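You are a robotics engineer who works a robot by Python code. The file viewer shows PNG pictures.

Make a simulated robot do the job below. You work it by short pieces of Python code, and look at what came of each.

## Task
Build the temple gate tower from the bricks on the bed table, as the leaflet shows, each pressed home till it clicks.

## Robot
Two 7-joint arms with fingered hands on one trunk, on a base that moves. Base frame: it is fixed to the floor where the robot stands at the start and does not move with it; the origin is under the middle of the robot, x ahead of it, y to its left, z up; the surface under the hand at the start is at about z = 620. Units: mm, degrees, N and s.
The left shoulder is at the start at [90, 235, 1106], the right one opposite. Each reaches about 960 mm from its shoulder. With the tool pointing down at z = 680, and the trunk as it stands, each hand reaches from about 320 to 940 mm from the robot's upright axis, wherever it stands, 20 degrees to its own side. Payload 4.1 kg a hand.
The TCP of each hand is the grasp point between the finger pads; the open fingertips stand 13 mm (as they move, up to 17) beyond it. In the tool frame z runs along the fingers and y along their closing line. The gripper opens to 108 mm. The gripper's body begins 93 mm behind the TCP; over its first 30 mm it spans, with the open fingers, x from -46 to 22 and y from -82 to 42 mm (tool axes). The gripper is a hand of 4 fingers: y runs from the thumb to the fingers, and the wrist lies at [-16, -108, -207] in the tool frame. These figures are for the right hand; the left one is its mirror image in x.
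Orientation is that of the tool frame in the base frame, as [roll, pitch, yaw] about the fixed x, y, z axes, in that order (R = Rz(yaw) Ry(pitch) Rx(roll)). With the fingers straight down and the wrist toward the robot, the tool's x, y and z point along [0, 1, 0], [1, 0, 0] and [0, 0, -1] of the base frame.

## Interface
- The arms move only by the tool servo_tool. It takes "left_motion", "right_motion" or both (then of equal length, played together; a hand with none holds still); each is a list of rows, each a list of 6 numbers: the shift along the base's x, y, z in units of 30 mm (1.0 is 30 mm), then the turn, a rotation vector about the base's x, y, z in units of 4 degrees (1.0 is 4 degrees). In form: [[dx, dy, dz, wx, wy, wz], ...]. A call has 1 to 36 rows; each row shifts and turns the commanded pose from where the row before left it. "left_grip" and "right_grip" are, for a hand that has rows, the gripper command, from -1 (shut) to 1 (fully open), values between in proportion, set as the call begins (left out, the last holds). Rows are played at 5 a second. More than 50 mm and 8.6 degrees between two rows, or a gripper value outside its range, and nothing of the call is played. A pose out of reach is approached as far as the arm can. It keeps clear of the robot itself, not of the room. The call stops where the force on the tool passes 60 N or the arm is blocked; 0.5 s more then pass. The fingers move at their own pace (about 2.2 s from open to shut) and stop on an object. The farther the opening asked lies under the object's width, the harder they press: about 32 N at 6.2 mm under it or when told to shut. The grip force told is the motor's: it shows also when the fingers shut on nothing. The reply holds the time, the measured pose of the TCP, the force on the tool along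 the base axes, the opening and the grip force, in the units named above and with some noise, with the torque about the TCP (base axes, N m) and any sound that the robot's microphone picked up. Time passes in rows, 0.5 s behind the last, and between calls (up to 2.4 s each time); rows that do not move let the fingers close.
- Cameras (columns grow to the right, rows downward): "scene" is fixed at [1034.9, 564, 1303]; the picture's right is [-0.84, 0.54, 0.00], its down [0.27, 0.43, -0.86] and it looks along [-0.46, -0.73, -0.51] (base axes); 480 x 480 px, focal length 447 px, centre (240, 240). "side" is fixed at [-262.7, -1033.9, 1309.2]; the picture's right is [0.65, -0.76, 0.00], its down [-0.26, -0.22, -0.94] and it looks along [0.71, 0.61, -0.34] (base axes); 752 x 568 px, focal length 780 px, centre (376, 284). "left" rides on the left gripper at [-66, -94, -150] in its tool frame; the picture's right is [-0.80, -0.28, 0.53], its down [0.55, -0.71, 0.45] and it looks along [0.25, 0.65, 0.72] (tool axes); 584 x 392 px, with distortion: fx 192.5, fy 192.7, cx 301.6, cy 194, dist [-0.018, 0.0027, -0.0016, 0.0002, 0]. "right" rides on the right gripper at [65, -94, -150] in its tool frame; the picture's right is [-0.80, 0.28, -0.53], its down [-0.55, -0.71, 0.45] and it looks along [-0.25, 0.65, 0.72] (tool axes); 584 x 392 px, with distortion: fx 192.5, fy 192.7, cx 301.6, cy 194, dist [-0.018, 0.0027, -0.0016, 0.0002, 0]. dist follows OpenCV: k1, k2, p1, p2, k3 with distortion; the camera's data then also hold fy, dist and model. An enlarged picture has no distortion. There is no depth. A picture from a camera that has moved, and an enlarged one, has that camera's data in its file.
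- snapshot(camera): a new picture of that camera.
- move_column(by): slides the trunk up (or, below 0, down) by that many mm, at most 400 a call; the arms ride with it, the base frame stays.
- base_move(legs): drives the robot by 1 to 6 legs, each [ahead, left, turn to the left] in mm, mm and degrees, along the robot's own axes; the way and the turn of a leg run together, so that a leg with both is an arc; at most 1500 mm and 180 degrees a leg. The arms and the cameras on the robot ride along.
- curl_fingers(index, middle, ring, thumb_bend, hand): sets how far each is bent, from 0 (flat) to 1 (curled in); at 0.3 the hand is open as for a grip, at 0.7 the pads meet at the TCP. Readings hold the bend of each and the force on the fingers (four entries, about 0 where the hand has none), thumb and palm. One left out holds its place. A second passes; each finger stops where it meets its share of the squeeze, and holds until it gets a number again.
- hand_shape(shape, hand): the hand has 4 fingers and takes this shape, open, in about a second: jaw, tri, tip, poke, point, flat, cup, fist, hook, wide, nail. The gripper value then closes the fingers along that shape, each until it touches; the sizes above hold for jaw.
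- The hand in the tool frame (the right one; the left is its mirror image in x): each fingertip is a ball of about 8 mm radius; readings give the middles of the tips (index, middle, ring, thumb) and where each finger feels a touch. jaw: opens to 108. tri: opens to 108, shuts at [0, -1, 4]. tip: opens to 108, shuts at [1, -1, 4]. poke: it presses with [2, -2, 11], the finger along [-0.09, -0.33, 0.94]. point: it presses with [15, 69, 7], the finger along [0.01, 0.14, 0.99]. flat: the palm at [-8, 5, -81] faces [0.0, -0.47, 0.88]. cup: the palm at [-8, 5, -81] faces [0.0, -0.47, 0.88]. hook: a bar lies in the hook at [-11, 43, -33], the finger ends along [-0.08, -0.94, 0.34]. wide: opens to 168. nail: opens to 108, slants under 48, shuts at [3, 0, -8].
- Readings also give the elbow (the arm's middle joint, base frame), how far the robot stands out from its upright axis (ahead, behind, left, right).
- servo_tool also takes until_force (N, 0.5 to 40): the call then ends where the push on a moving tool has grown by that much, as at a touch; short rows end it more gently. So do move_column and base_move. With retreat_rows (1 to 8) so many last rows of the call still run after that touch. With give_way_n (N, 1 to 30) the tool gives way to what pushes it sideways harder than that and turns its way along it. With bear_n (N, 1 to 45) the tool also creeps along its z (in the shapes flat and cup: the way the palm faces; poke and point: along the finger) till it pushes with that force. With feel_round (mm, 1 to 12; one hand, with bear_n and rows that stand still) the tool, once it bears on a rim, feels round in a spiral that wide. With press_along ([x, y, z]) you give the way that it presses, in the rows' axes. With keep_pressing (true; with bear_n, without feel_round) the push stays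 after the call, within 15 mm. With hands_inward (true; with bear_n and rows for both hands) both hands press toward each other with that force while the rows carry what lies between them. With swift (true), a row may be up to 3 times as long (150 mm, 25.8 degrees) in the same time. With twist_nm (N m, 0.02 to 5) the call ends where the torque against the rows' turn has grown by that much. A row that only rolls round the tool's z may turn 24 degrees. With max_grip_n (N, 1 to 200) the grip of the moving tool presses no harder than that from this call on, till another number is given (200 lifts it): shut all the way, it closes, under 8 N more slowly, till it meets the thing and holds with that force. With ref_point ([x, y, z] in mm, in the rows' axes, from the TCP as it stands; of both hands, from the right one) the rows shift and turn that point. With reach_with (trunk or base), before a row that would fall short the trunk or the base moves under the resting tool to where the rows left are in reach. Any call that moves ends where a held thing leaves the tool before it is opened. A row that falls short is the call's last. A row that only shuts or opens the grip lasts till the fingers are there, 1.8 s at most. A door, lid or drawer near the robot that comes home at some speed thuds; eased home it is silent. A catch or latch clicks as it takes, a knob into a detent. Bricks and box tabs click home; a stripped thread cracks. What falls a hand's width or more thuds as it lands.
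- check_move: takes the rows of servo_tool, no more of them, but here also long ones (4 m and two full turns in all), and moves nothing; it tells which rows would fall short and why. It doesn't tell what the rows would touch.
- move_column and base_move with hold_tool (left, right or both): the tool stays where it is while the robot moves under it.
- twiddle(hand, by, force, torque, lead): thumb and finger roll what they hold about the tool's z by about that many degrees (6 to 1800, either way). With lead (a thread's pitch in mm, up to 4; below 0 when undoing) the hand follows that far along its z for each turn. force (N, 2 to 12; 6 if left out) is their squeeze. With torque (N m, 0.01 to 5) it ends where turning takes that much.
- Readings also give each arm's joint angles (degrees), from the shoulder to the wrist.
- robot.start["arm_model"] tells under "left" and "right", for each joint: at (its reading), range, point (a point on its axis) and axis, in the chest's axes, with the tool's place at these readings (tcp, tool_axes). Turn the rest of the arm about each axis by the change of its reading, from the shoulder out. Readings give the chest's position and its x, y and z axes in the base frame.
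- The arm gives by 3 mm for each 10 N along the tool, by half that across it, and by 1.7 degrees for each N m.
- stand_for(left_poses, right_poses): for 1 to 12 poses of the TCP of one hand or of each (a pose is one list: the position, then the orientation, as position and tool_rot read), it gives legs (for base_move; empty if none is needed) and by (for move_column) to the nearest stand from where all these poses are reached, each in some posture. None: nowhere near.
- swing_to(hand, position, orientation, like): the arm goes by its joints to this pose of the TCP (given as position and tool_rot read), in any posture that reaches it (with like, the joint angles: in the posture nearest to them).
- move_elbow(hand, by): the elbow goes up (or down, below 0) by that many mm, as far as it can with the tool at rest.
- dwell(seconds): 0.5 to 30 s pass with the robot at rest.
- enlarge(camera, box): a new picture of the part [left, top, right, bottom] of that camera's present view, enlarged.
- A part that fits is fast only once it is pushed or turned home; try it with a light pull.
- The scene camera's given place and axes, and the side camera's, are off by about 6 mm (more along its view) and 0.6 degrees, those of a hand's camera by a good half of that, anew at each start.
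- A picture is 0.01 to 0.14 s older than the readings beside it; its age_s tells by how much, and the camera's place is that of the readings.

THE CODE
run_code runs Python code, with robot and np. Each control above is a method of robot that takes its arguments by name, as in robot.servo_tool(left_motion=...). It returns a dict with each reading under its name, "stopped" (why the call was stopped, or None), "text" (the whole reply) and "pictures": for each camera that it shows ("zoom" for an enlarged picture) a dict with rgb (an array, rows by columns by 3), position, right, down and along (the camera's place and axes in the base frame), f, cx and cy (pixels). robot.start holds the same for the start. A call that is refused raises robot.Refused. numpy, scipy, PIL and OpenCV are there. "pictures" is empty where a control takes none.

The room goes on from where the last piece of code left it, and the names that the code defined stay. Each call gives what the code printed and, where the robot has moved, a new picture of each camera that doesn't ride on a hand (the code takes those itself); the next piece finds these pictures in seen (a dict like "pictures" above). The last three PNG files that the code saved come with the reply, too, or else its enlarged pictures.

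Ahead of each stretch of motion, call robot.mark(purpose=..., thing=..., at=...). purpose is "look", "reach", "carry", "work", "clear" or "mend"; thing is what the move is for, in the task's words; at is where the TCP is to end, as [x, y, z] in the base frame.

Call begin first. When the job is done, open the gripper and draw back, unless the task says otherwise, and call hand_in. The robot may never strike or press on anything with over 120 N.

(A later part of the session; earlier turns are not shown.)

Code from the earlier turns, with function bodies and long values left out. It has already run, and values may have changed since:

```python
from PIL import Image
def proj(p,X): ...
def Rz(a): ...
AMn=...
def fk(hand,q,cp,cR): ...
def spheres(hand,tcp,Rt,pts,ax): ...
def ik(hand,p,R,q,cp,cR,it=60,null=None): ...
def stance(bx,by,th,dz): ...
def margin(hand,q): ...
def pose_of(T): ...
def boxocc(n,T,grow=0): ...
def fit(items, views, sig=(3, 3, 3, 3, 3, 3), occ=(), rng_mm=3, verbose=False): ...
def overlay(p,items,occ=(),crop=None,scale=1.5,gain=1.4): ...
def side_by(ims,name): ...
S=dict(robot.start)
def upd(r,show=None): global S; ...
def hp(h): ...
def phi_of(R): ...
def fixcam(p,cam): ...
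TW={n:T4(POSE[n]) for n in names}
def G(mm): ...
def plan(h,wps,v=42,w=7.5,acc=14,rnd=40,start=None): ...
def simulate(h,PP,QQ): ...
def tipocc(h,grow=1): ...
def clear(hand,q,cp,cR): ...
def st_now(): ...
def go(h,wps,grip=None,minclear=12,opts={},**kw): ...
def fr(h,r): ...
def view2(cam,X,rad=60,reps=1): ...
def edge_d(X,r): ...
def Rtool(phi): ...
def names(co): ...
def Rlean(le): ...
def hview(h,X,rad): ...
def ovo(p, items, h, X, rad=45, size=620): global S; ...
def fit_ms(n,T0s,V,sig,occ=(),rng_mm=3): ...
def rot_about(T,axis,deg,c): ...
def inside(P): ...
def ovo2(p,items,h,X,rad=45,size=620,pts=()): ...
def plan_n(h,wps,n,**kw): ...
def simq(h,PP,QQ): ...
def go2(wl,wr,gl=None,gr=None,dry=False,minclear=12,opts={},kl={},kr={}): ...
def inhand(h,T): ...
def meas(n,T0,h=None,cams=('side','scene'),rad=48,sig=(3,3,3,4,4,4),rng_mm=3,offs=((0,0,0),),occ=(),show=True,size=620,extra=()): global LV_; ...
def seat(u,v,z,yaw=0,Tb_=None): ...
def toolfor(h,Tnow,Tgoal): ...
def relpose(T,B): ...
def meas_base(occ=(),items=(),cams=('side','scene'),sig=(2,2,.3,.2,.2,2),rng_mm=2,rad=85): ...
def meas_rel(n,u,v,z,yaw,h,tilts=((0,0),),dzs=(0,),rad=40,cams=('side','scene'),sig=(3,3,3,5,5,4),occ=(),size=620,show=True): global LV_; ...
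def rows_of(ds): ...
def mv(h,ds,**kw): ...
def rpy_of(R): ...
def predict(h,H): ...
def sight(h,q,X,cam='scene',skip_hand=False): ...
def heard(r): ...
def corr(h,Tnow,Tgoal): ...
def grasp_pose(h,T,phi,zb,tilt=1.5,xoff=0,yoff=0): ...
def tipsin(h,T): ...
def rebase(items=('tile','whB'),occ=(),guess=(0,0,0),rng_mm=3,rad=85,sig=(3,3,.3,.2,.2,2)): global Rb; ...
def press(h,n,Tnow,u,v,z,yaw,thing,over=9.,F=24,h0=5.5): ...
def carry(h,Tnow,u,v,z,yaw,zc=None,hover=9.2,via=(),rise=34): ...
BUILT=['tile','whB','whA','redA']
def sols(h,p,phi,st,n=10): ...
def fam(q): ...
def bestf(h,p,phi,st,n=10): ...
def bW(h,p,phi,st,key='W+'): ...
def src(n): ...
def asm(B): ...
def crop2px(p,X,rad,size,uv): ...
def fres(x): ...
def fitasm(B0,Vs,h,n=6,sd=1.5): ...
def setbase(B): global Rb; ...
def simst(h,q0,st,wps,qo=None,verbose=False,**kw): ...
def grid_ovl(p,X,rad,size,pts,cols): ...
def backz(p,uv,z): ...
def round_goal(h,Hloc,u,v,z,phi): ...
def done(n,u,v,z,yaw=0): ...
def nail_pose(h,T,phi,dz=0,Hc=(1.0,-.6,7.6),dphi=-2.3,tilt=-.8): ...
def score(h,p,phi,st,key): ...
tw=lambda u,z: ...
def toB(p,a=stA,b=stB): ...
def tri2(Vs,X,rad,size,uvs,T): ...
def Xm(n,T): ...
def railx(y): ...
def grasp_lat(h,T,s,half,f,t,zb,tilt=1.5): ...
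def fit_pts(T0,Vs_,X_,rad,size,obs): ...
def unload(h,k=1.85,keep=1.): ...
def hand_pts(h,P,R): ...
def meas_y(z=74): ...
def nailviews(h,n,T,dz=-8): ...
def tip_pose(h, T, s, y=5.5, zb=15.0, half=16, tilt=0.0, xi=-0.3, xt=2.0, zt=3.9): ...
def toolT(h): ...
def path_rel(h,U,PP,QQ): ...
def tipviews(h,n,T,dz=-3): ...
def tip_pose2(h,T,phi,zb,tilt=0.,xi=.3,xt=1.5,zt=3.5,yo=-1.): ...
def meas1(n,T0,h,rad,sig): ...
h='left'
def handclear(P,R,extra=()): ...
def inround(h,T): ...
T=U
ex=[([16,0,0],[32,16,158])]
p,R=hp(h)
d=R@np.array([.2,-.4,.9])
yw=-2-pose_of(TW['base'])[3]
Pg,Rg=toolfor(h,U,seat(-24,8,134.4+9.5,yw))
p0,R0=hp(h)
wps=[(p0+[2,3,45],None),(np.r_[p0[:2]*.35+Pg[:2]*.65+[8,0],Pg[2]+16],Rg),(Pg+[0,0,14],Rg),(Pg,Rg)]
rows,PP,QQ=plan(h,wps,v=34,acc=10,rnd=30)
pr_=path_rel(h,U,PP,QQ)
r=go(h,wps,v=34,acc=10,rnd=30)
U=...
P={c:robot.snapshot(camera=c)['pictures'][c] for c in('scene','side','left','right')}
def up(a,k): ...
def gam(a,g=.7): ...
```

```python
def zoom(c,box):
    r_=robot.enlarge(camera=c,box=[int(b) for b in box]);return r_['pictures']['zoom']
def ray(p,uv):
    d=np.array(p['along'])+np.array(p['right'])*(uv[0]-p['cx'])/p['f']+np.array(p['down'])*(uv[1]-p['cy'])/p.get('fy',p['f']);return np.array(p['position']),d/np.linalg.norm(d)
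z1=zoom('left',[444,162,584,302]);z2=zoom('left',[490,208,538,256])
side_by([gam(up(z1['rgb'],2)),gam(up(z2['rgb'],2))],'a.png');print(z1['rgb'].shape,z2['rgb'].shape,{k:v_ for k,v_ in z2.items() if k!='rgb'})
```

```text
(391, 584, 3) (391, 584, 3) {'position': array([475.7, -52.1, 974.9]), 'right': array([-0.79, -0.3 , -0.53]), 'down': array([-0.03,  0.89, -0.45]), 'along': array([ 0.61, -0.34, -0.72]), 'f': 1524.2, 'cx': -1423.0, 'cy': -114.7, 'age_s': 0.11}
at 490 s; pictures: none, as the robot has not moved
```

View /workdir/runs/start0/a.png

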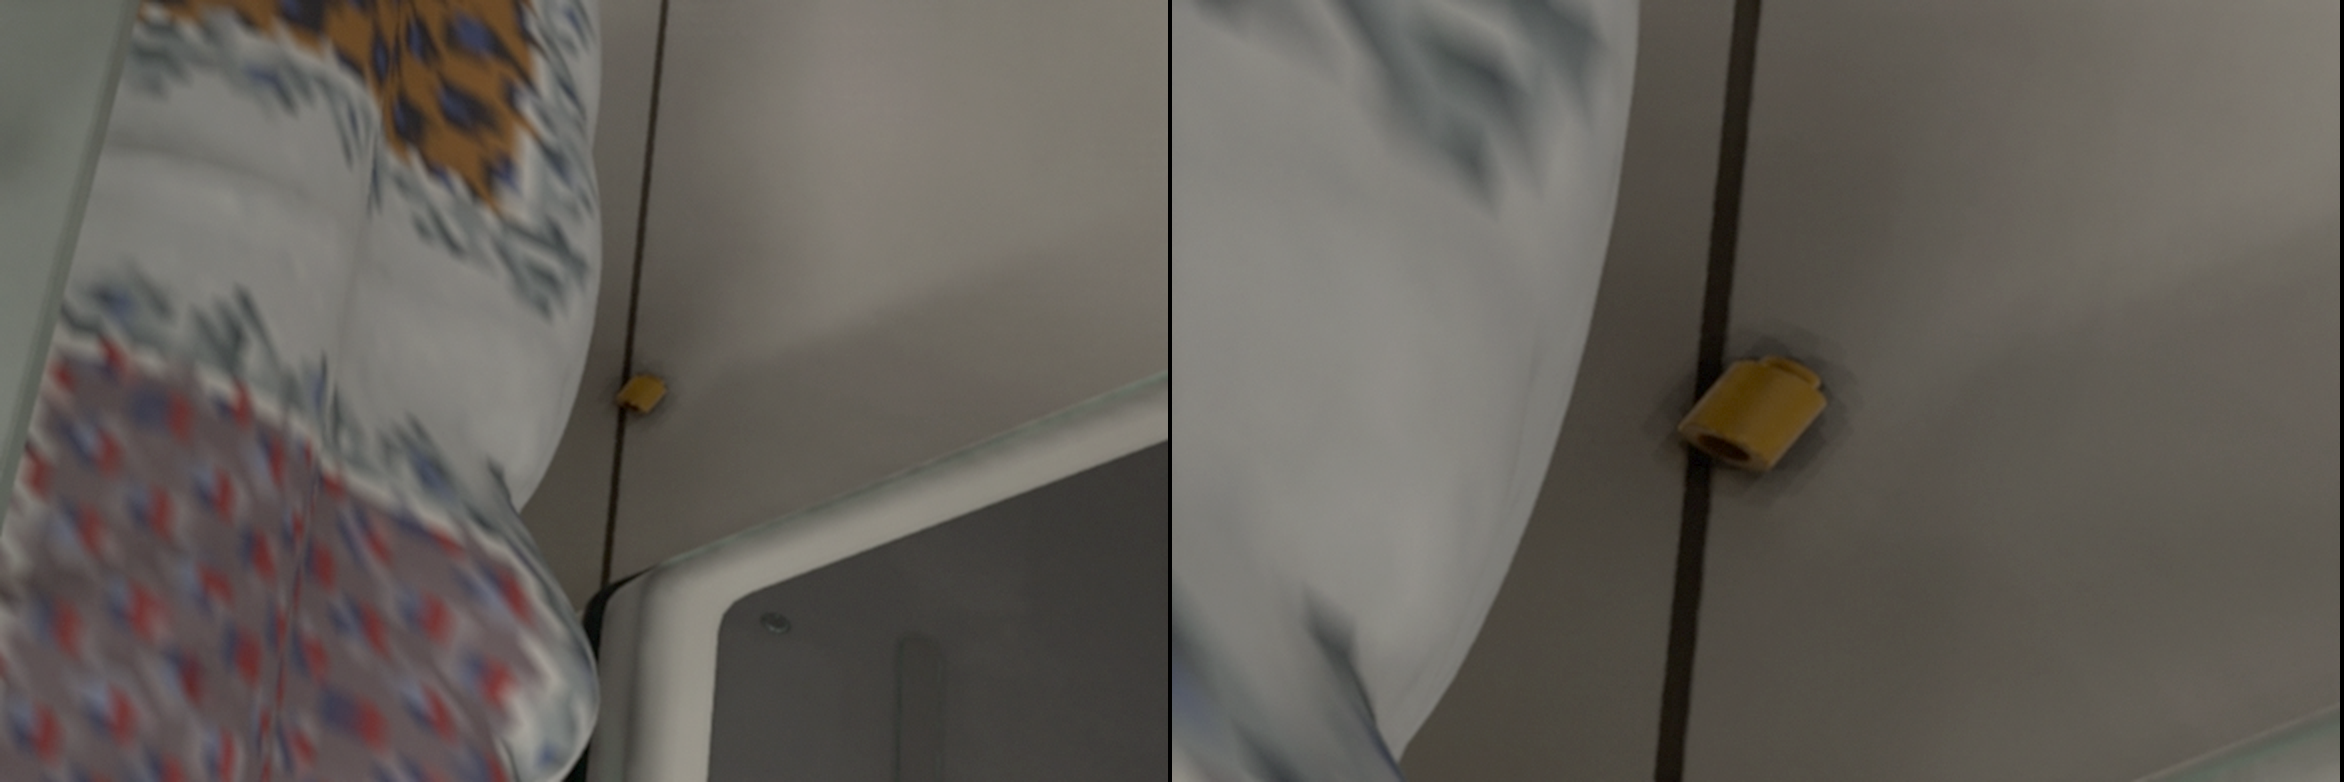

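```python
def hit(p,uv,z):
    o,d=ray(p,uv);return o+d*(z-o[2])/d[2]
X0=hit(z2,(290,207.5),8);print(X0)
pv=view2('left',X0,40)
print(pv['rgb'].shape,proj(pv,X0))
im_=overlay(pv,[],crop=(X0,30,600),gain=1.8)
side_by([im_],'a.png')
PV0=pv
# floor map (ortho-rectified) from left hand camera
b=fixcam(robot.snapshot(camera='left')['pictures']['left'],'left')
print({k:v_ for k,v_ in b.items() if k!='rgb'})
zs=zoom('side',[0,330,330,568]);Image.fromarray(gam(up(zs['rgb'],1.7))).save('b.png');ZS=fixcam(zs,'side');print(zs['rgb'].shape)
```

```text
[ 275.7 -382.     8. ]
(156, 228, 3) [[107.67  76.67]]
{'position': array([475.06, -53.24, 975.16]), 'right': array([-0.79, -0.3 , -0.53]), 'down': array([-0.04,  0.89, -0.45]), 'along': array([ 0.61, -0.34, -0.72]), 'f': 192.5, 'cx': 301.6, 'cy': 194.0, 'fy': 192.7, 'dist': array([-0.02,  0.  , -0.  ,  0.  ,  0.  ]), 'model': 'radial', 'age_s': 0.11}
(568, 752, 3)
at 490 s; pictures: a.png, b.png
```

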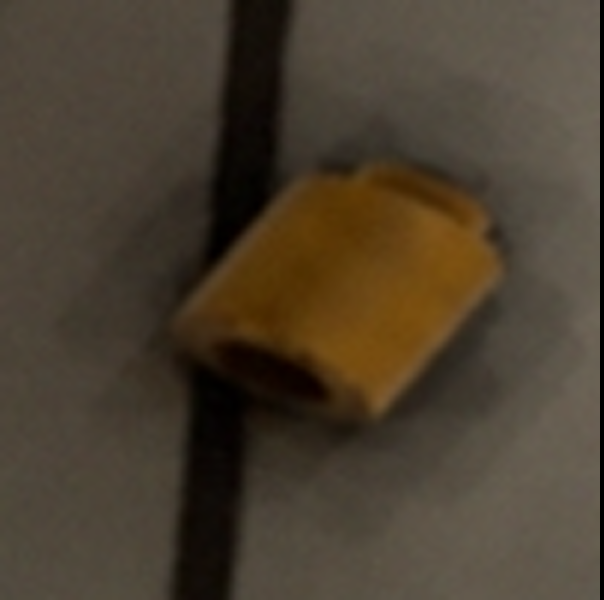

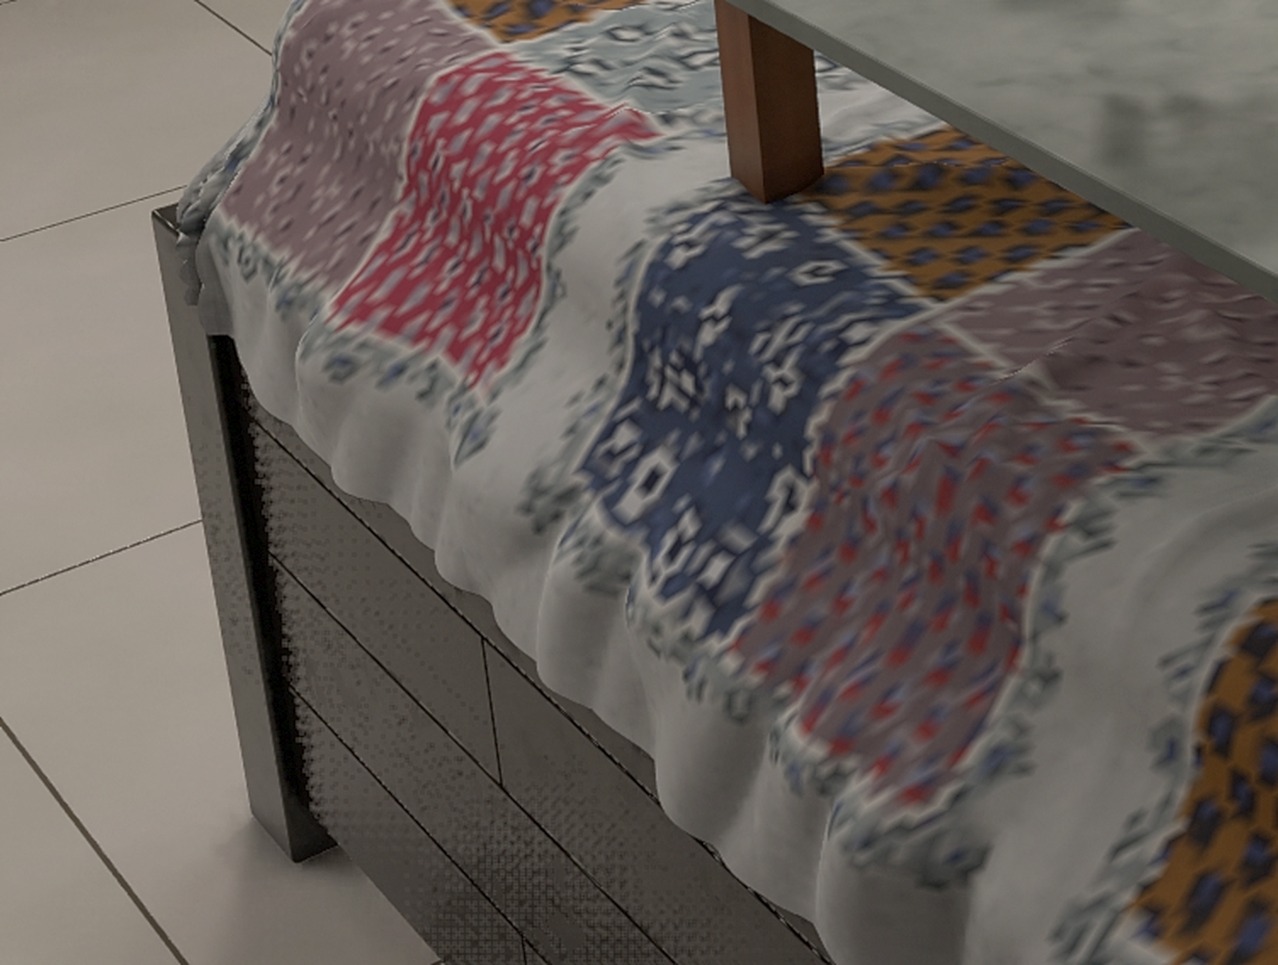

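```python
for uv in [(295,862),(252,815),(335,845)]: print('leg',hit(ZS,np.array(uv)/1.7,0).round())
a_=hit(ZS,np.array((0,718))/1.7,0);b_=hit(ZS,np.array((188,963))/1.7,0);print('tile line',a_.round(),b_.round(),np.degrees(np.arctan2(*(a_-b_)[[1,0]])))
def lying(c,az):
    # part frame of a round lying with its middle at c, stud pointing along azimuth az
    a=np.array([np.cos(np.radians(az)),np.sin(np.radians(az)),0]);x=np.array([0,0,1.]);T=np.eye(4);T[:3,:3]=np.c_[x,np.cross(a,x),a];T[:3,3]=np.array(c)-a*9.6;return T
hb=hit(PV0,crop2px(PV0,X0,30,600,(275,372)),8);hs=hit(PV0,crop2px(PV0,X0,30,600,(428,198)),8);print(hb,hs,np.linalg.norm(hs-hb))
az=np.degrees(np.arctan2(*(hs-hb)[[1,0]]));c=hb+(hs-hb)*9.6/23.4;print(az,c)
T=lying(c,az)
Ts,d_,info=fit([('r2',T)],[PV0],sig=(3,3,.05,.3,.3,8),rng_mm=3);T=Ts[0];print(info,T[:3,3]+9.6*T[:3,2],np.degrees(np.arctan2(T[1,2],T[0,2])))
side_by([overlay(PV0,[('r2',T)],crop=(X0,30,600),gain=1.8)],'a.png')
TF=T
# quilt edge and base corner as seen from the left hand camera
bb=dict(b);bb['dist']=None
for nm,uv,z in [('quilt',(600/2,150/2),470),('quilt',(590/2,330/2),470),('quilt',(515/2,510/2),470),('quilt',(598/2,700/2),470),('base',(590/2,610/2),100),('base',(1168/2,372/2),250),('base',(640/2,575/2),250)]:
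    print(nm,hit(z1,uv,z).round())
```

```text
leg [497. 662.   0.]
leg [504. 731.   0.]
leg [524. 658.   0.]
tile line [442. 974.   0.] [401. 622.   0.] 83.26585400347874
[ 278.03 -374.51    8.  ] [ 266.58 -394.47    8.  ] 23.01752306860838
-119.8591319156462 [ 273.33 -382.7     8.  ]
{'n': 49, 'med': 0.1213875520717425, 'inl': 0.7169811320754716} [ 274.19 -381.81    8.  ] -119.04904455070464
quilt [ 376. -319.  470.]
quilt [ 382. -247.  470.]
quilt [ 403. -178.  470.]
quilt [ 386. -121.  470.]
base [ 321. -220.  100.]
base [ 175. -335.  250.]
base [ 331. -212.  250.]
at 490 s; pictures: a.png
```

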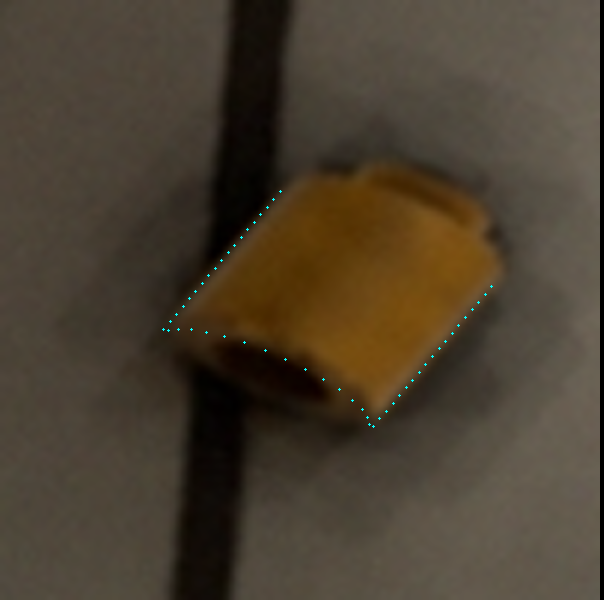

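```python
NB=np.array([np.cos(np.radians(-6.8)),np.sin(np.radians(-6.8)),0]);PB=np.array([497,662,0.])
def bedclear(h,q,cp,cR):
    C,r=spheres(h,*fk(h,q,cp,cR));a=-(C-PB)@NB;dz=C[:,2]-640
    d=np.where(dz>0,np.where(a>0,np.hypot(a,dz),dz),a)-r
    return d.min()
CF=TF[:3,3]+11.7*TF[:3,2];AZ=-119.3;print(CF,-(CF-PB)@NB)
print(st_now(),S['right_joint angles'],S['left_joint angles'])
def moved(st,ahead,left=0,turn=0,dz=0):
    c,s=np.cos(np.radians(st[2])),np.sin(np.radians(st[2]));return (st[0]+c*ahead-s*left,st[1]+s*ahead+c*left,st[2]+turn,st[3]+dz)
def simfl(h,q0,st,wps,qo,**kw):
    cp,cR=stance(*st);q=np.array(q0,float);tcp,Rt,_,_=fk(h,q,cp,cR)
    rows,PP,QQ=plan(h,wps,start=(tcp,Rt),**kw);oth='left' if h=='right' else 'right';o=[]
    Co,ro=spheres(oth,*fk(oth,np.array(qo,float),cp,cR))
    for p,R in zip(PP,QQ):
        q,ok=ik(h,p,R,q,cp,cR);C,r=spheres(h,*fk(h,q,cp,cR))
        o.append((ok,bedclear(h,q,cp,cR),margin(h,q),(np.linalg.norm(C[:,None]-Co[None],axis=2)-r[:,None]-ro[None]).min()))
    o=np.array(o,float)
    return dict(n=len(rows),ok=bool(o[:,0].all()),bed=round(o[:,1].min()),mg=round(o[:,2].min()),oth=round(o[:,3].min()),q=q.round().tolist(),el=fk(h,q,cp,cR)[2][3].round().tolist(),start=tcp.round().tolist(),obed=round(bedclear(oth,np.array(qo,float),cp,cR)))
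st0=st_now()
for ah,lf,tn,dz in [(-400,0,0,-550),(-450,0,0,-550),(-400,0,0,-620),(-380,-150,0,-560),(-400,-250,15,-560),(-400,-350,25,-560),(-450,-150,15,-560),(-450,0,15,-600)]:
    st=moved(st0,ah,lf,tn,dz);Rg=Rtool(AZ+180);Pg=np.r_[CF[:2],14]
    print((ah,lf,tn,dz),simfl('right',S['right_joint angles'],st,[(Pg+[0,0,110],Rg),(Pg,Rg)],S['left_joint angles']))
```

```text
[ 273.17 -383.65    8.  ] 98.44680917217879
(68.0, -74.5, -6.8, np.float64(83.70000000000005)) [85.2, 63.6, -92.7, 125.1, -118.4, 96.9, -43.7] [33.2, 38.1, -53.5, 129.7, 30.8, -76.9, 35.2]
(-400, 0, 0, -550) {'n': 22, 'ok': True, 'bed': 35, 'mg': 7, 'oth': 191, 'q': [67.0, 31.0, -133.0, 40.0, -157.0, -38.0, -114.0], 'el': [57.0, -426.0, 500.0], 'start': [124.0, -349.0, 351.0], 'obed': 167}
(-450, 0, 0, -550) {'n': 22, 'ok': False, 'bed': 38, 'mg': 2, 'oth': 189, 'q': [62.0, 25.0, -123.0, 21.0, -162.0, -47.0, -105.0], 'el': [3.0, -389.0, 463.0], 'start': [74.0, -343.0, 351.0], 'obed': 217}
(-400, 0, 0, -620) {'n': 22, 'ok': True, 'bed': 33, 'mg': 2, 'oth': 195, 'q': [78.0, 37.0, -140.0, 55.0, -149.0, -34.0, -118.0], 'el': [73.0, -444.0, 511.0], 'start': [124.0, -349.0, 281.0], 'obed': 167}
(-380, -150, 0, -560) {'n': 22, 'ok': True, 'bed': 37, 'mg': 13, 'oth': 160, 'q': [74.0, 24.0, -132.0, 56.0, -151.0, -20.0, -114.0], 'el': [92.0, -522.0, 522.0], 'start': [126.0, -500.0, 341.0], 'obed': 147}
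(-400, -250, 15, -560) {'n': 20, 'ok': True, 'bed': 38, 'mg': 11, 'oth': 173, 'q': [70.0, 36.0, -123.0, 65.0, -153.0, -8.0, -112.0], 'el': [126.0, -579.0, 524.0], 'start': [162.0, -469.0, 341.0], 'obed': 202}
(-400, -350, 25, -560) {'n': 19, 'ok': True, 'bed': 41, 'mg': 9, 'oth': 171, 'q': [67.0, 40.0, -116.0, 69.0, -155.0, 1.0, -109.0], 'el': [155.0, -618.0, 519.0], 'start': [176.0, -475.0, 341.0], 'obed': 242}
(-450, -150, 15, -560) {'n': 20, 'ok': True, 'bed': 36, 'mg': 12, 'oth': 193, 'q': [68.0, 38.0, -130.0, 52.0, -150.0, -25.0, -114.0], 'el': [80.0, -497.0, 518.0], 'start': [125.0, -364.0, 341.0], 'obed': 252}
(-450, 0, 15, -600) {'n': 20, 'ok': True, 'bed': 31, 'mg': 2, 'oth': 198, 'q': [68.0, 50.0, -136.0, 50.0, -147.0, -38.0, -120.0], 'el': [75.0, -421.0, 508.0], 'start': [142.0, -215.0, 301.0], 'obed': 252}
at 490 s; pictures: none, as the robot has not moved
```

```python
rs=np.random.default_rng(1)
def enum(h,p,R,st,n=40):
    cp,cR=stance(*st);rg=AMn[h]['rg'];o=[]
    for i in range(n):
        q,ok=ik(h,p,R,rs.uniform(rg[:,0]*.8+rg[:,1]*.2,rg[:,0]*.2+rg[:,1]*.8),cp,cR,it=120)
        if ok: o.append((round(min(margin(h,q),bedclear(h,q,cp,cR)/1.5)),round(margin(h,q)),round(bedclear(h,q,cp,cR)),q.round().astype(int).tolist(),fk(h,q,cp,cR)[2][3].round().tolist()))
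    return sorted(o,reverse=True)
for a in [(-380,0,0,-600),(-360,-120,0,-600),(-330,-200,10,-600)]:
    st=moved(st0,*a);print(a)
    for o in enum('right',np.r_[CF[:2],14],Rtool(AZ+180),st)[:9]: print('   ',o)
print(robot.stand_for(right_poses=[[*CF[:2],14,*rpy_of(Rtool(AZ+180))],[*CF[:2],150,*rpy_of(Rtool(AZ+180))]])['text'])
```

```text
(-380, 0, 0, -600)
    (28, 66, 41, [36, 48, -57, 78, 92, -42, -52], [-66.0, -543.0, 379.0])
    (28, 60, 41, [45, 51, -74, 78, 104, -33, -54], [-38.0, -551.0, 421.0])
    (28, 49, 41, [27, 34, -24, 51, -97, 61, 98], [-86.0, -486.0, 307.0])
    (28, 41, 41, [22, 24, -10, 75, 59, -74, -62], [-102.0, -433.0, 265.0])
    (28, 39, 41, [22, 22, -8, 75, 57, -76, -63], [-101.0, -423.0, 261.0])
    (27, 60, 41, [28, 40, -38, 77, 79, -55, -53], [-91.0, -514.0, 328.0])
    (27, 58, 41, [46, 51, -76, 77, 106, -32, -55], [-34.0, -551.0, 426.0])
    (27, 55, 41, [48, 52, -79, 77, 109, -30, -56], [-27.0, -550.0, 435.0])
    (27, 55, 41, [48, 50, -92, 58, -30, 32, 82], [-28.0, -543.0, 421.0])
(-360, -120, 0, -600)
    (28, 56, 41, [41, 44, -72, 88, 73, -32, -24], [-30.0, -640.0, 378.0])
    (27, 59, 41, [44, 43, -78, 64, -65, 29, 113], [-15.0, -632.0, 385.0])
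    (27, 58, 41, [28, 35, -47, 86, 65, -50, -33], [-76.0, -605.0, 307.0])
    (27, 57, 41, [39, 43, -68, 87, 72, -35, -25], [-38.0, -637.0, 367.0])
    (27, 57, 41, [32, 39, -56, 87, 68, -44, -30], [-61.0, -622.0, 331.0])
    (27, 57, 41, [31, 38, -53, 87, 67, -46, -31], [-67.0, -616.0, 323.0])
    (27, 56, 41, [46, 45, -81, 88, 75, -26, -20], [-12.0, -643.0, 402.0])
    (27, 56, 41, [26, 33, -42, 86, 63, -54, -36], [-84.0, -592.0, 294.0])
    (27, 54, 41, [54, 46, -93, 88, 77, -18, -15], [13.0, -640.0, 434.0])
(-330, -200, 10, -600)
    (28, 45, 41, [17, 38, -44, 99, 50, -49, -17], [-47.0, -670.0, 286.0])
    (27, 47, 41, [49, 52, -100, 95, 23, -12, 42], [80.0, -703.0, 433.0])
    (27, 46, 41, [50, 52, -101, 95, 21, -12, 45], [82.0, -702.0, 435.0])
    (27, 46, 41, [43, 52, -90, 98, 37, -19, 24], [60.0, -709.0, 411.0])
    (27, 46, 41, [13, 30, -32, 98, 47, -58, -26], [-74.0, -632.0, 251.0])
    (27, 45, 41, [38, 51, -80, 99, 44, -25, 13], [39.0, -712.0, 388.0])
    (27, 45, 41, [35, 50, -75, 99, 46, -28, 7], [27.0, -711.0, 375.0])
    (27, 45, 41, [34, 50, -74, 99, 46, -29, 6], [25.0, -711.0, 372.0])
    (27, 45, 41, [34, 50, -75, 99, 46, -28, 7], [27.0, -711.0, 375.0])
legs: []
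by: -500.0
at 490 s; pictures: scene, side
```

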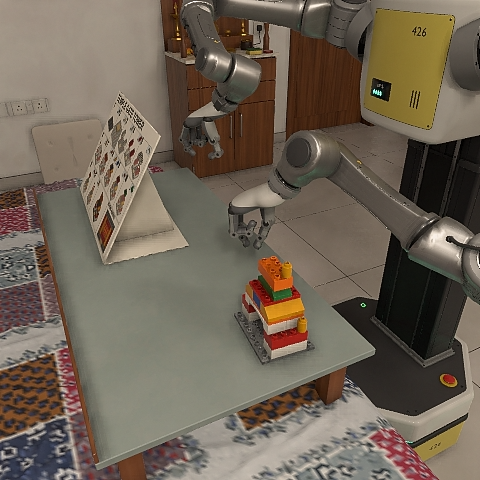

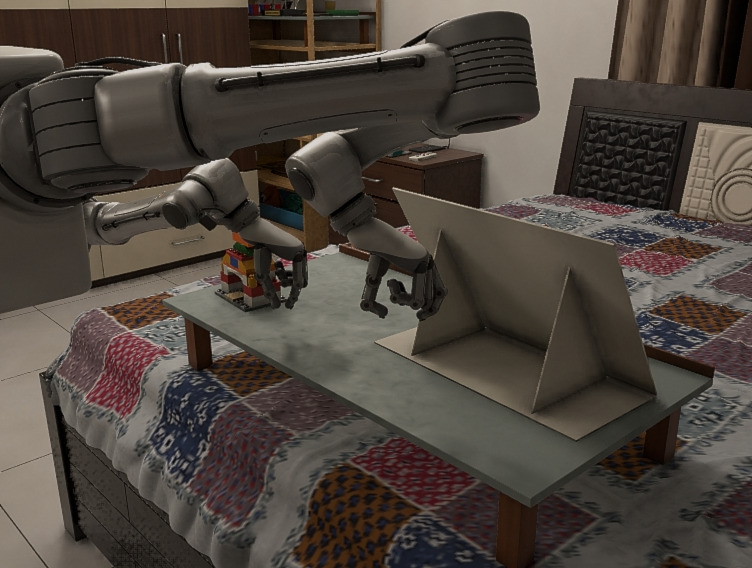

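```python
stB=moved(st0,-380);stL=moved(st0,-380,0,0,-600)
Rf=Rtool(AZ+180)
cpL,cRL=stance(*stL);cpB,cRB=stance(*stB)
qf,ok=ik('right',np.r_[CF[:2],14],Rf,[42,50,-68,78,100,-36,-53],cpL,cRL);print(qf.round(),ok)
Ph=np.r_[CF[:2]-45*NB[:2],150]
qh=qf
for t_ in np.linspace(0,1,8): qh,ok=ik('right',np.r_[CF[:2],14]*(1-t_)+Ph*t_,Rf,qh,cpL,cRL)
print('hover',Ph,qh.round(),ok,margin('right',qh),bedclear('right',qh,cpL,cRL))
q0=np.array(S['right_joint angles']);ql=np.array(S['left_joint angles'])
Co,ro=spheres('left',*fk('left',ql,cpB,cRB))
for t_ in np.linspace(0,1,9):
    q=q0*(1-t_)+qh*t_;tcp,Rt,pts,ax=fk('right',q,cpB,cRB);C,r_=spheres('right',tcp,Rt,pts,ax)
    print(tcp.round(),Rt[:,2].round(2),'bed',round(bedclear('right',q,cpB,cRB)),'room',round(clear('right',q,cpB,cRB)),'oth',round((np.linalg.norm(C[:,None]-Co[None],axis=2)-r_[:,None]-ro[None]).min()))
print('column way',[round(bedclear('right',qh,*stance(*moved(stB,0,0,0,-z_)))) for z_ in range(0,601,100)],[round(bedclear('left',ql,*stance(*moved(stB,0,0,0,-z_)))) for z_ in range(0,601,100)])
# way back
qb=qh
print('back to table');qp,_=ik('left',np.array([640,290,900.]),Rtool(-40),[17,81,-21,114,82,-52,-2],*stance(*st0))
for ph in(60,40,20):
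    simst('right',qh,st0,[([560,-330,860],ph),([670,-90,830],ph),([670,-90,776],ph)],qo=qp)
# servo alternative from the present posture
rows,PP,QQ=plan('right',[(Ph+[0,0,600]+380*NB,Rf)]);print(len(rows),robot.check_move(right_motion=rows.tolist())['text'][:300],simulate('right',PP,QQ))
```

```text
[ 42.  50. -68.  78. 100. -36. -53.] True
hover [ 228.49 -378.32  150.  ] [ 46.  69. -70. 106.  91. -35. -30.] True 37.50098476664809 86.16457300243965
[ 144. -351.  901.] [-0.01 -0.   -1.  ] bed 381 room 434 oth 198
[  67. -252.  887.] [-0.28  0.46 -0.84] bed 395 room 428 oth 190
[  46. -151.  940.] [-0.27  0.84 -0.47] bed 437 room 407 oth 175
[ 102.  -91. 1017.] [ 0.06  0.99 -0.09] bed 443 room 389 oth 121
[ 212. -100. 1062.] [0.52 0.85 0.06] bed 416 room 374 oth 125
[ 321. -172. 1040.] [ 0.86  0.51 -0.09] bed 371 room 355 oth 146
[ 371. -271.  950.] [ 0.88  0.14 -0.46] bed 329 room 297 oth 184
[ 334. -351.  835.] [ 0.54 -0.05 -0.84] bed 253 room 253 oth 233
[ 228. -378.  750.] [ 0. -0. -1.] bed 193 room 247 oth 271
column way [193, 116, 86, 86, 86, 86, 86] [294, 215, 160, 147, 147, 147, 147]
back to table
14 rows ok True clear 29.0 margin 16.0 other 315.0 q [ 58.  31. -75. 100.  54. -48.  16.] elbow [ 440. -475. 1022.]
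14 rows ok True clear 51.0 margin 12.0 other 323.0 q [ 53.  29. -73. 103.  35. -57.  42.] elbow [ 426. -467.  991.]
16 rows ok True clear 51.0 margin 8.0 other 311.0 q [ 51.  25. -72. 103.  23. -71.  63.] elbow [ 419. -445.  968.]
19 every row is in reach
right fingertips at the last pose, as now bent (base frame): [[617.0, -399.0, 757.0], [610.0, -432.0, 801.0], [624.0, -444.0, 810.0], [592.0, -449.0, 759.0]] {'clear': -2, 'margin': 2, 'ok': True, 'other': 195, 'q': array([  96.,   50., -145.,   87., -144.,  -24., -126.])}
at 490 s; pictures: scene, side
```

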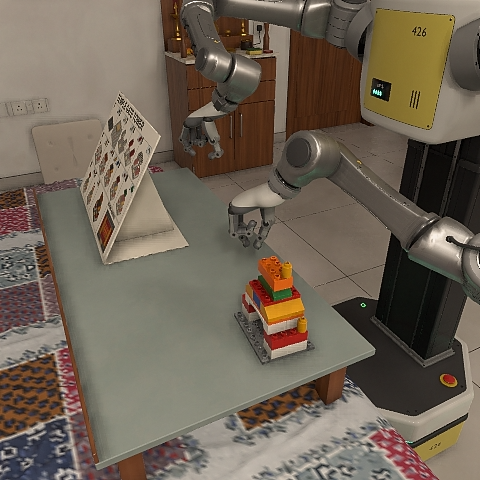

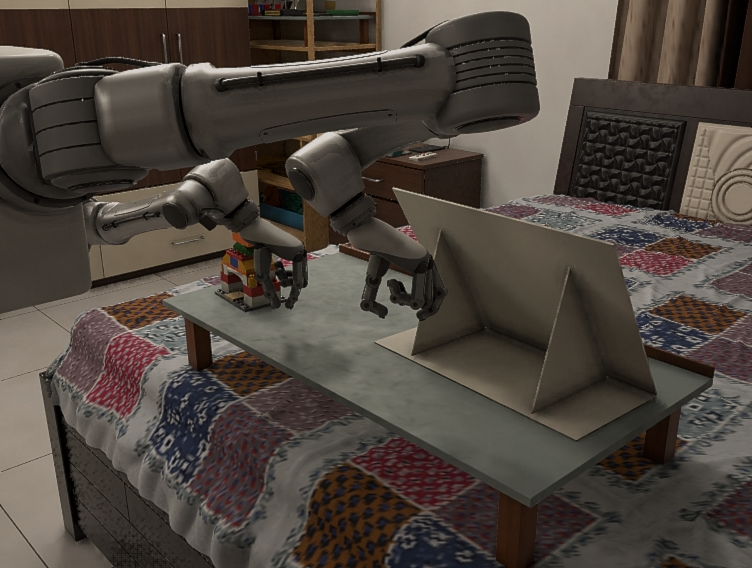

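```python
robot.mark(purpose='mend',thing='round yellow brick',at=[float(a) for a in hp('right')[0]-380*NB])
r=upd(robot.base_move(legs=[[-380,0,0]]),'right');print(S['robot x, y, heading'],hp('left')[0],st_now())
P={c:robot.snapshot(camera=c)['pictures'][c] for c in('left','right')}
side_by([gam(up(P['left']['rgb'],1.65)),gam(up(P['right']['rgb'],1.65))],'a.png')
for c in P: print(c,proj(fixcam(P[c],c),CF))
```

```text
t 492.3 right p [147.3, -354.3, 895.1] rot [-179.7, 0.9, 27.8] F [0.3, 0.3, 0.7] gap 39.9 gf 0.0 | stop: None | 
[-302.4, -30.8, -6.7] [210.  -39.4 824. ] (-302.4, -30.8, -6.7, np.float64(82.09999999999991))
left [[401.19 212.85]]
right [[179.27 263.32]]
at 492 s; pictures: scene, side, a.png
```

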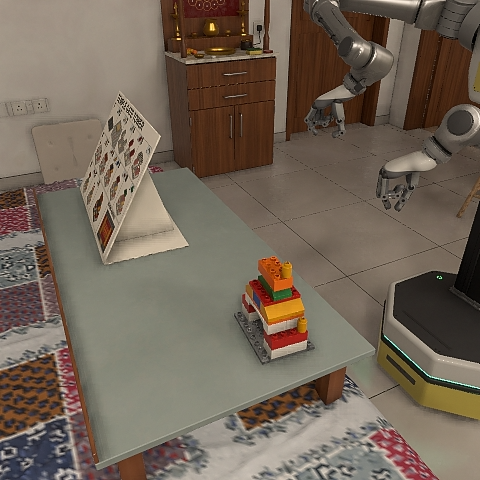

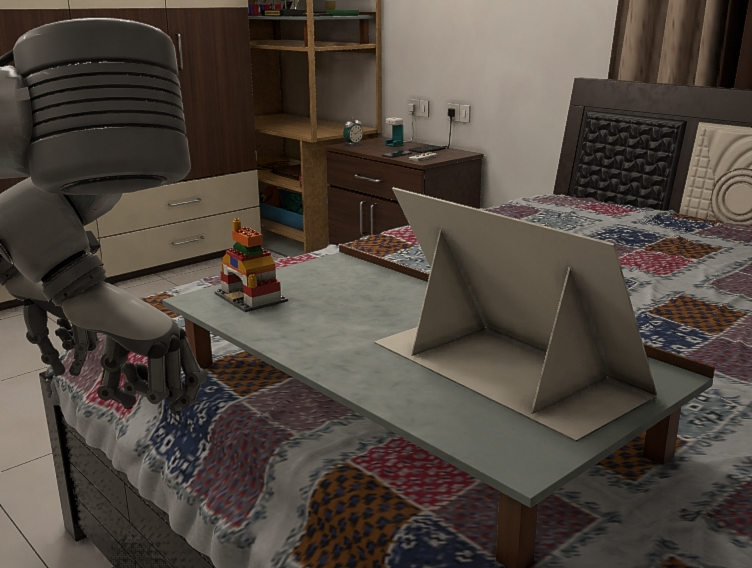

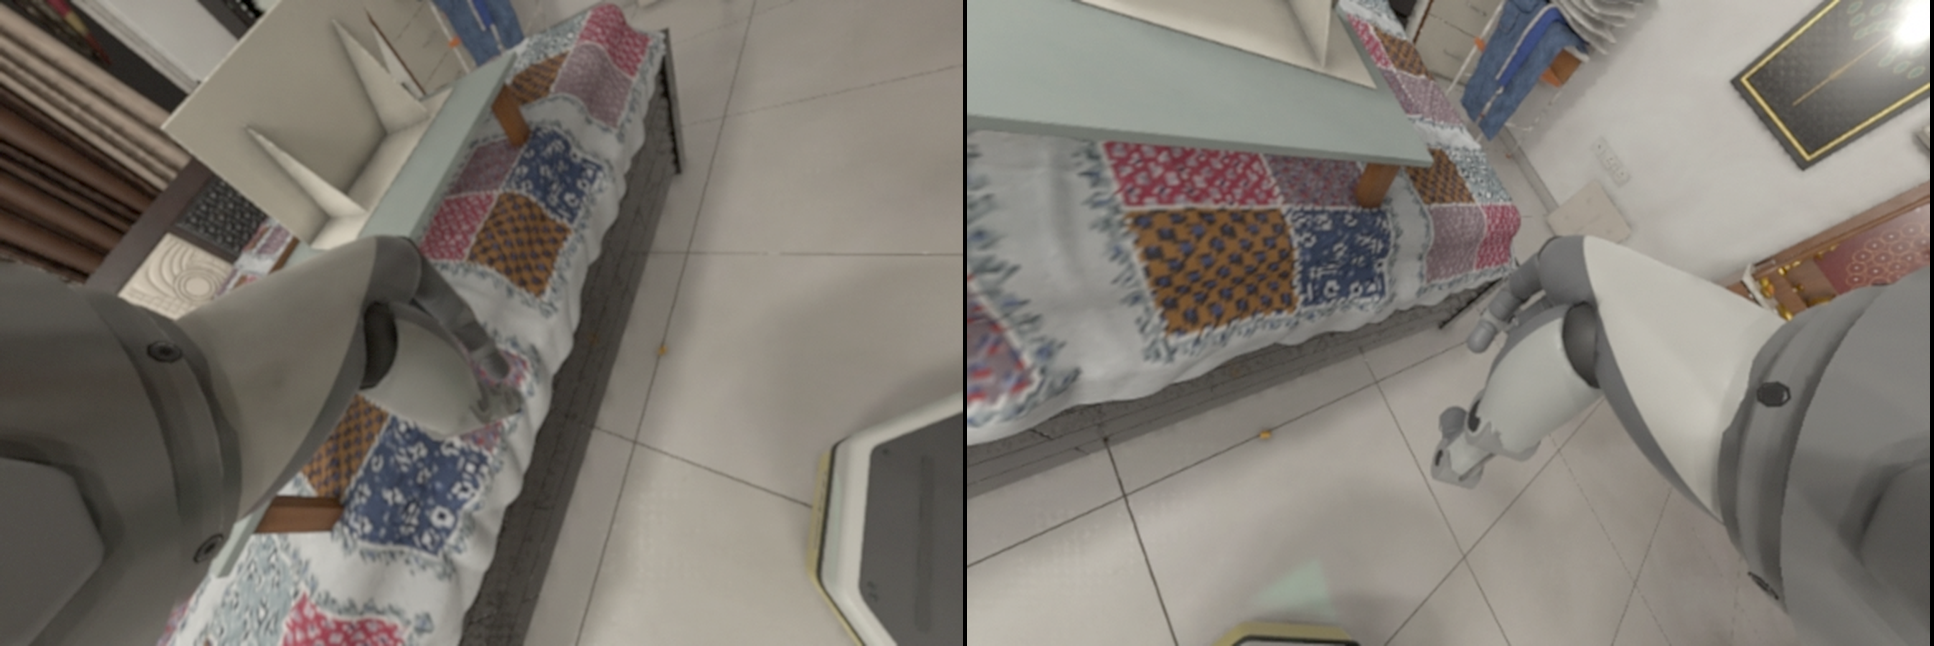

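```python
stB=st_now();stL=moved(stB,0,0,0,-600);cpL,cRL=stance(*stL);cpB,cRB=stance(*stB)
q0=np.array(S['right_joint angles']);p0=hp('right')[0];PhB=Ph+[0,0,600]
res=[]
for o in enum('right',PhB,Rf,stB,n=90):
    q1=np.array(o[3],float);dev=0
    for t_ in np.linspace(0,1,12):
        tcp=fk('right',q0*(1-t_)+q1*t_,cpB,cRB)[0];e=PhB-p0;s_=np.clip((tcp-p0)@e/(e@e),0,1);dev=max(dev,np.linalg.norm(tcp-p0-s_*e))
    q=q1;mg=99;okk=True;bc=999
    for t_ in np.linspace(0,1,8):
        q,ok=ik('right',Ph*(1-t_)+np.r_[CF[:2],14]*t_,Rf,q,cpL,cRL);mg=min(mg,margin('right',q));okk&=ok;bc=min(bc,bedclear('right',q,cpL,cRL))
    res.append((round(dev),round(np.abs(q1-q0).max()),round(mg),okk,round(bc),o[3],q.round().astype(int).tolist()))
for x in sorted(res)[:25]: print(x)
# the real controller's view of the plain servo way, down to the floor pose (trunk still high, so 600 mm higher)
rows,PP,QQ=plan('right',[(PhB,Rf),(np.r_[CF[:2],640],Rf),(np.r_[CF[:2],614],Rf)]);print(len(rows),robot.check_move(right_motion=rows.tolist())['text'][:100],simulate('right',PP,QQ))
```

```text
(51, 155, 56, np.True_, 41, [50, 69, -83, 86, -55, 32, 111], [42, 50, -78, 58, -47, 36, 91])
(51, 157, 55, np.True_, 41, [47, 68, -77, 86, -59, 35, 113], [40, 49, -73, 57, -52, 38, 92])
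(52, 162, 53, np.True_, 41, [39, 65, -63, 85, -69, 42, 118], [36, 47, -61, 55, -63, 43, 96])
(53, 162, 53, np.True_, 41, [39, 65, -62, 85, -69, 42, 118], [36, 47, -61, 55, -64, 43, 96])
(58, 164, 52, np.True_, 41, [33, 62, -51, 84, -77, 48, 120], [32, 44, -51, 55, -73, 48, 98])
(59, 152, 56, np.True_, 41, [53, 69, -88, 87, -50, 30, 108], [43, 50, -82, 58, -42, 34, 89])
(73, 142, 45, np.True_, 41, [62, 70, -102, 89, -36, 24, 98], [48, 51, -94, 61, -28, 30, 81])
(75, 115, 2, np.True_, 36, [93, 56, -136, 92, -162, -18, -112], [74, 42, -129, 62, -162, -27, -115])
(88, 166, 50, np.True_, 41, [23, 52, -28, 83, -92, 63, 122], [27, 38, -31, 54, -91, 58, 100])
(92, 133, 37, np.True_, 41, [67, 69, -110, 91, -25, 20, 89], [52, 52, -102, 63, -17, 27, 75])
(94, 132, 36, np.True_, 41, [67, 69, -111, 91, -23, 20, 88], [52, 52, -103, 63, -16, 27, 74])
(96, 131, 35, np.True_, 41, [68, 69, -112, 92, -23, 19, 87], [53, 52, -103, 64, -15, 26, 74])
(99, 130, 34, np.True_, 41, [68, 69, -113, 92, -21, 19, 86], [53, 52, -104, 64, -13, 26, 73])
(121, 118, 26, np.True_, 41, [73, 68, -121, 95, -7, 16, 74], [57, 51, -112, 67, 0, 23, 64])
(128, 118, 23, np.True_, 41, [75, 68, -124, 96, 0, 15, 68], [59, 51, -116, 68, 7, 22, 59])
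(133, 122, 22, np.True_, 41, [76, 68, -125, 97, 4, 14, 65], [60, 51, -118, 69, 10, 22, 57])
(150, 161, 31, np.True_, 41, [18, 34, -2, 84, -113, 84, 117], [23, 26, -4, 55, -115, 71, 97])
(162, 142, 15, np.True_, 41, [81, 66, -132, 101, 23, 12, 48], [65, 50, -126, 73, 29, 21, 43])
(169, 148, 14, np.True_, 41, [82, 66, -133, 102, 29, 11, 43], [66, 49, -128, 74, 34, 21, 39])
(190, 160, 11, np.True_, 41, [85, 64, -136, 104, 42, 11, 32], [69, 48, -134, 76, 46, 21, 30])
(198, 168, 9, np.True_, 41, [86, 64, -138, 105, 49, 11, 26], [71, 46, -137, 77, 52, 22, 26])
(199, 154, 18, np.True_, 41, [18, 21, 14, 85, -127, 97, 110], [23, 18, 14, 56, -131, 80, 92])
(203, 172, 8, np.True_, 41, [87, 63, -139, 105, 53, 11, 22], [72, 46, -139, 77, 56, 23, 24])
(212, 178, 5, np.True_, 41, [89, 62, -141, 106, 59, 12, 17], [73, 44, -142, 78, 61, 24, 21])
(217, 182, 4, np.True_, 41, [90, 61, -142, 106, 63, 12, 14], [74, 44, -143, 78, 64, 25, 19])
23 every row is in reach
right fingertips at the last pose, as now bent (base frame): [[285.0, -359.0,  {'clear': 149, 'margin': 2, 'ok': True, 'other': 197, 'q': array([  77.,   37., -139.,   58., -146.,  -32., -122.])}
at 492 s; pictures: scene, side
```

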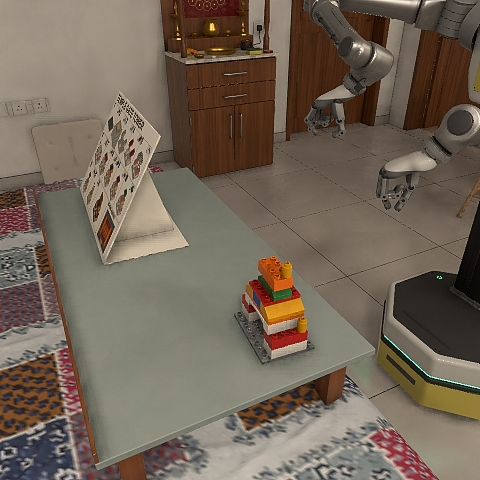

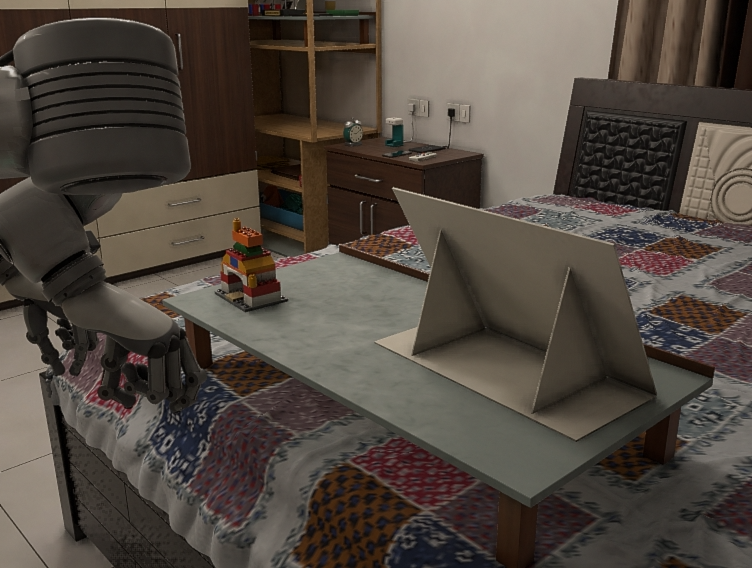

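```python
q1=np.array([50,69,-83,86,-55,32,111.]);ql=np.array(S['left_joint angles']);Co,ro=spheres('left',*fk('left',ql,cpB,cRB));o=[]
for t_ in np.linspace(0,1,16):
    q=q0*(1-t_)+q1*t_;C,r_=spheres('right',*fk('right',q,cpB,cRB))
    o.append((bedclear('right',q,cpB,cRB),clear('right',q,cpB,cRB),(np.linalg.norm(C[:,None]-Co[None],axis=2)-r_[:,None]-ro[None]).min()))
print(np.min(o,axis=0).round())
assert np.min(o)>80
robot.mark(purpose='mend',thing='round yellow brick',at=[float(a) for a in Ph])
upd(robot.hand_shape(shape='tip',hand='right'))
r=upd(robot.swing_to(hand='right',position=[float(a) for a in PhB],orientation=[float(a) for a in rpy_of(Rf)],like=q1.tolist()),'right');print(S['right_joint angles'],S['right_elbow'])
stB=st_now()
print('column way',[round(bedclear('right',np.array(S['right_joint angles']),*stance(*moved(stB,0,0,0,-z_)))) for z_ in range(0,601,100)],[round(bedclear('left',np.array(S['left_joint angles']),*stance(*moved(stB,0,0,0,-z_)))) for z_ in range(0,601,100)],S['trunk travel left (down, up)'])
```

```text
[188. 247. 199.]
t 496.5 right p [228.9, -378.2, 750.1] rot [179.9, -0.2, 150.7] F [-0.7, 0.1, 0.6] gap 100.8 gf 0.0 | stop: None | 
[51.2, 68.0, -83.0, 85.6, -53.9, 32.1, 109.9] [-77.1, -611.7, 1111.4]
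column way [195, 115, 80, 80, 80, 80, 80] [289, 210, 153, 141, 141, 141, 141] [-683.0, 257.0]
at 497 s; pictures: scene, side
```

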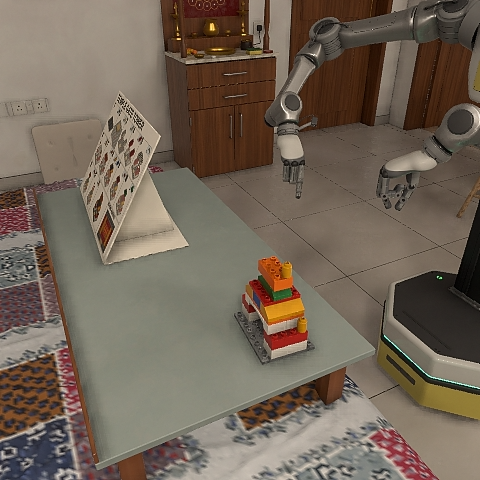

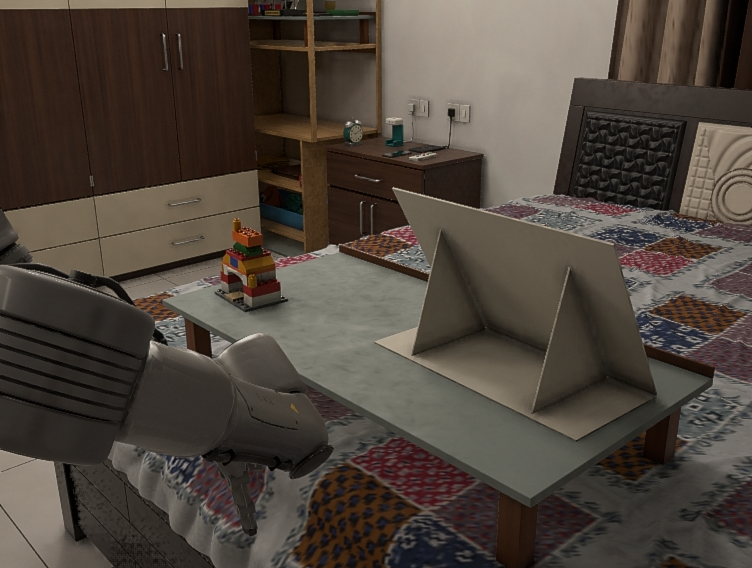

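```python
r=upd(robot.move_column(by=-400),'right')
assert not r['stopped']
r=upd(robot.move_column(by=-200),'right');print(S['right_joint angles'],hp('left')[0],S['trunk travel left (down, up)'])
P={c:robot.snapshot(camera=c)['pictures'][c] for c in('left','right')}
side_by([gam(up(P['left']['rgb'],1.65)),gam(up(P['right']['rgb'],1.65))],'a.png')
for c in P: print(c,proj(fixcam(P[c],c),CF))
VF=[view2(c,CF,40) for c in('left','right')]
side_by([overlay(p_,[],crop=(CF,30,700),gain=1.6) for p_ in VF],'b.png')
```

```text
t 504.1 right p [228.3, -378.4, 348.8] rot [179.9, -0.1, 150.9] F [-0.7, 0.5, 0.0] gap 100.8 gf 0.0 | stop: None | 
t 507.2 right p [227.6, -378.6, 150.8] rot [179.9, -0.1, 150.9] F [0.2, 0.6, -0.1] gap 100.8 gf 0.1 | stop: None | 
[51.3, 68.1, -82.5, 85.6, -54.3, 32.7, 110.4] [208.6 -37.8 224.5] [-83.0, 857.0]
left [[365.96 126.6 ]]
right [[277.46 261.24]]
at 509 s; pictures: scene, side, a.png, b.png
```

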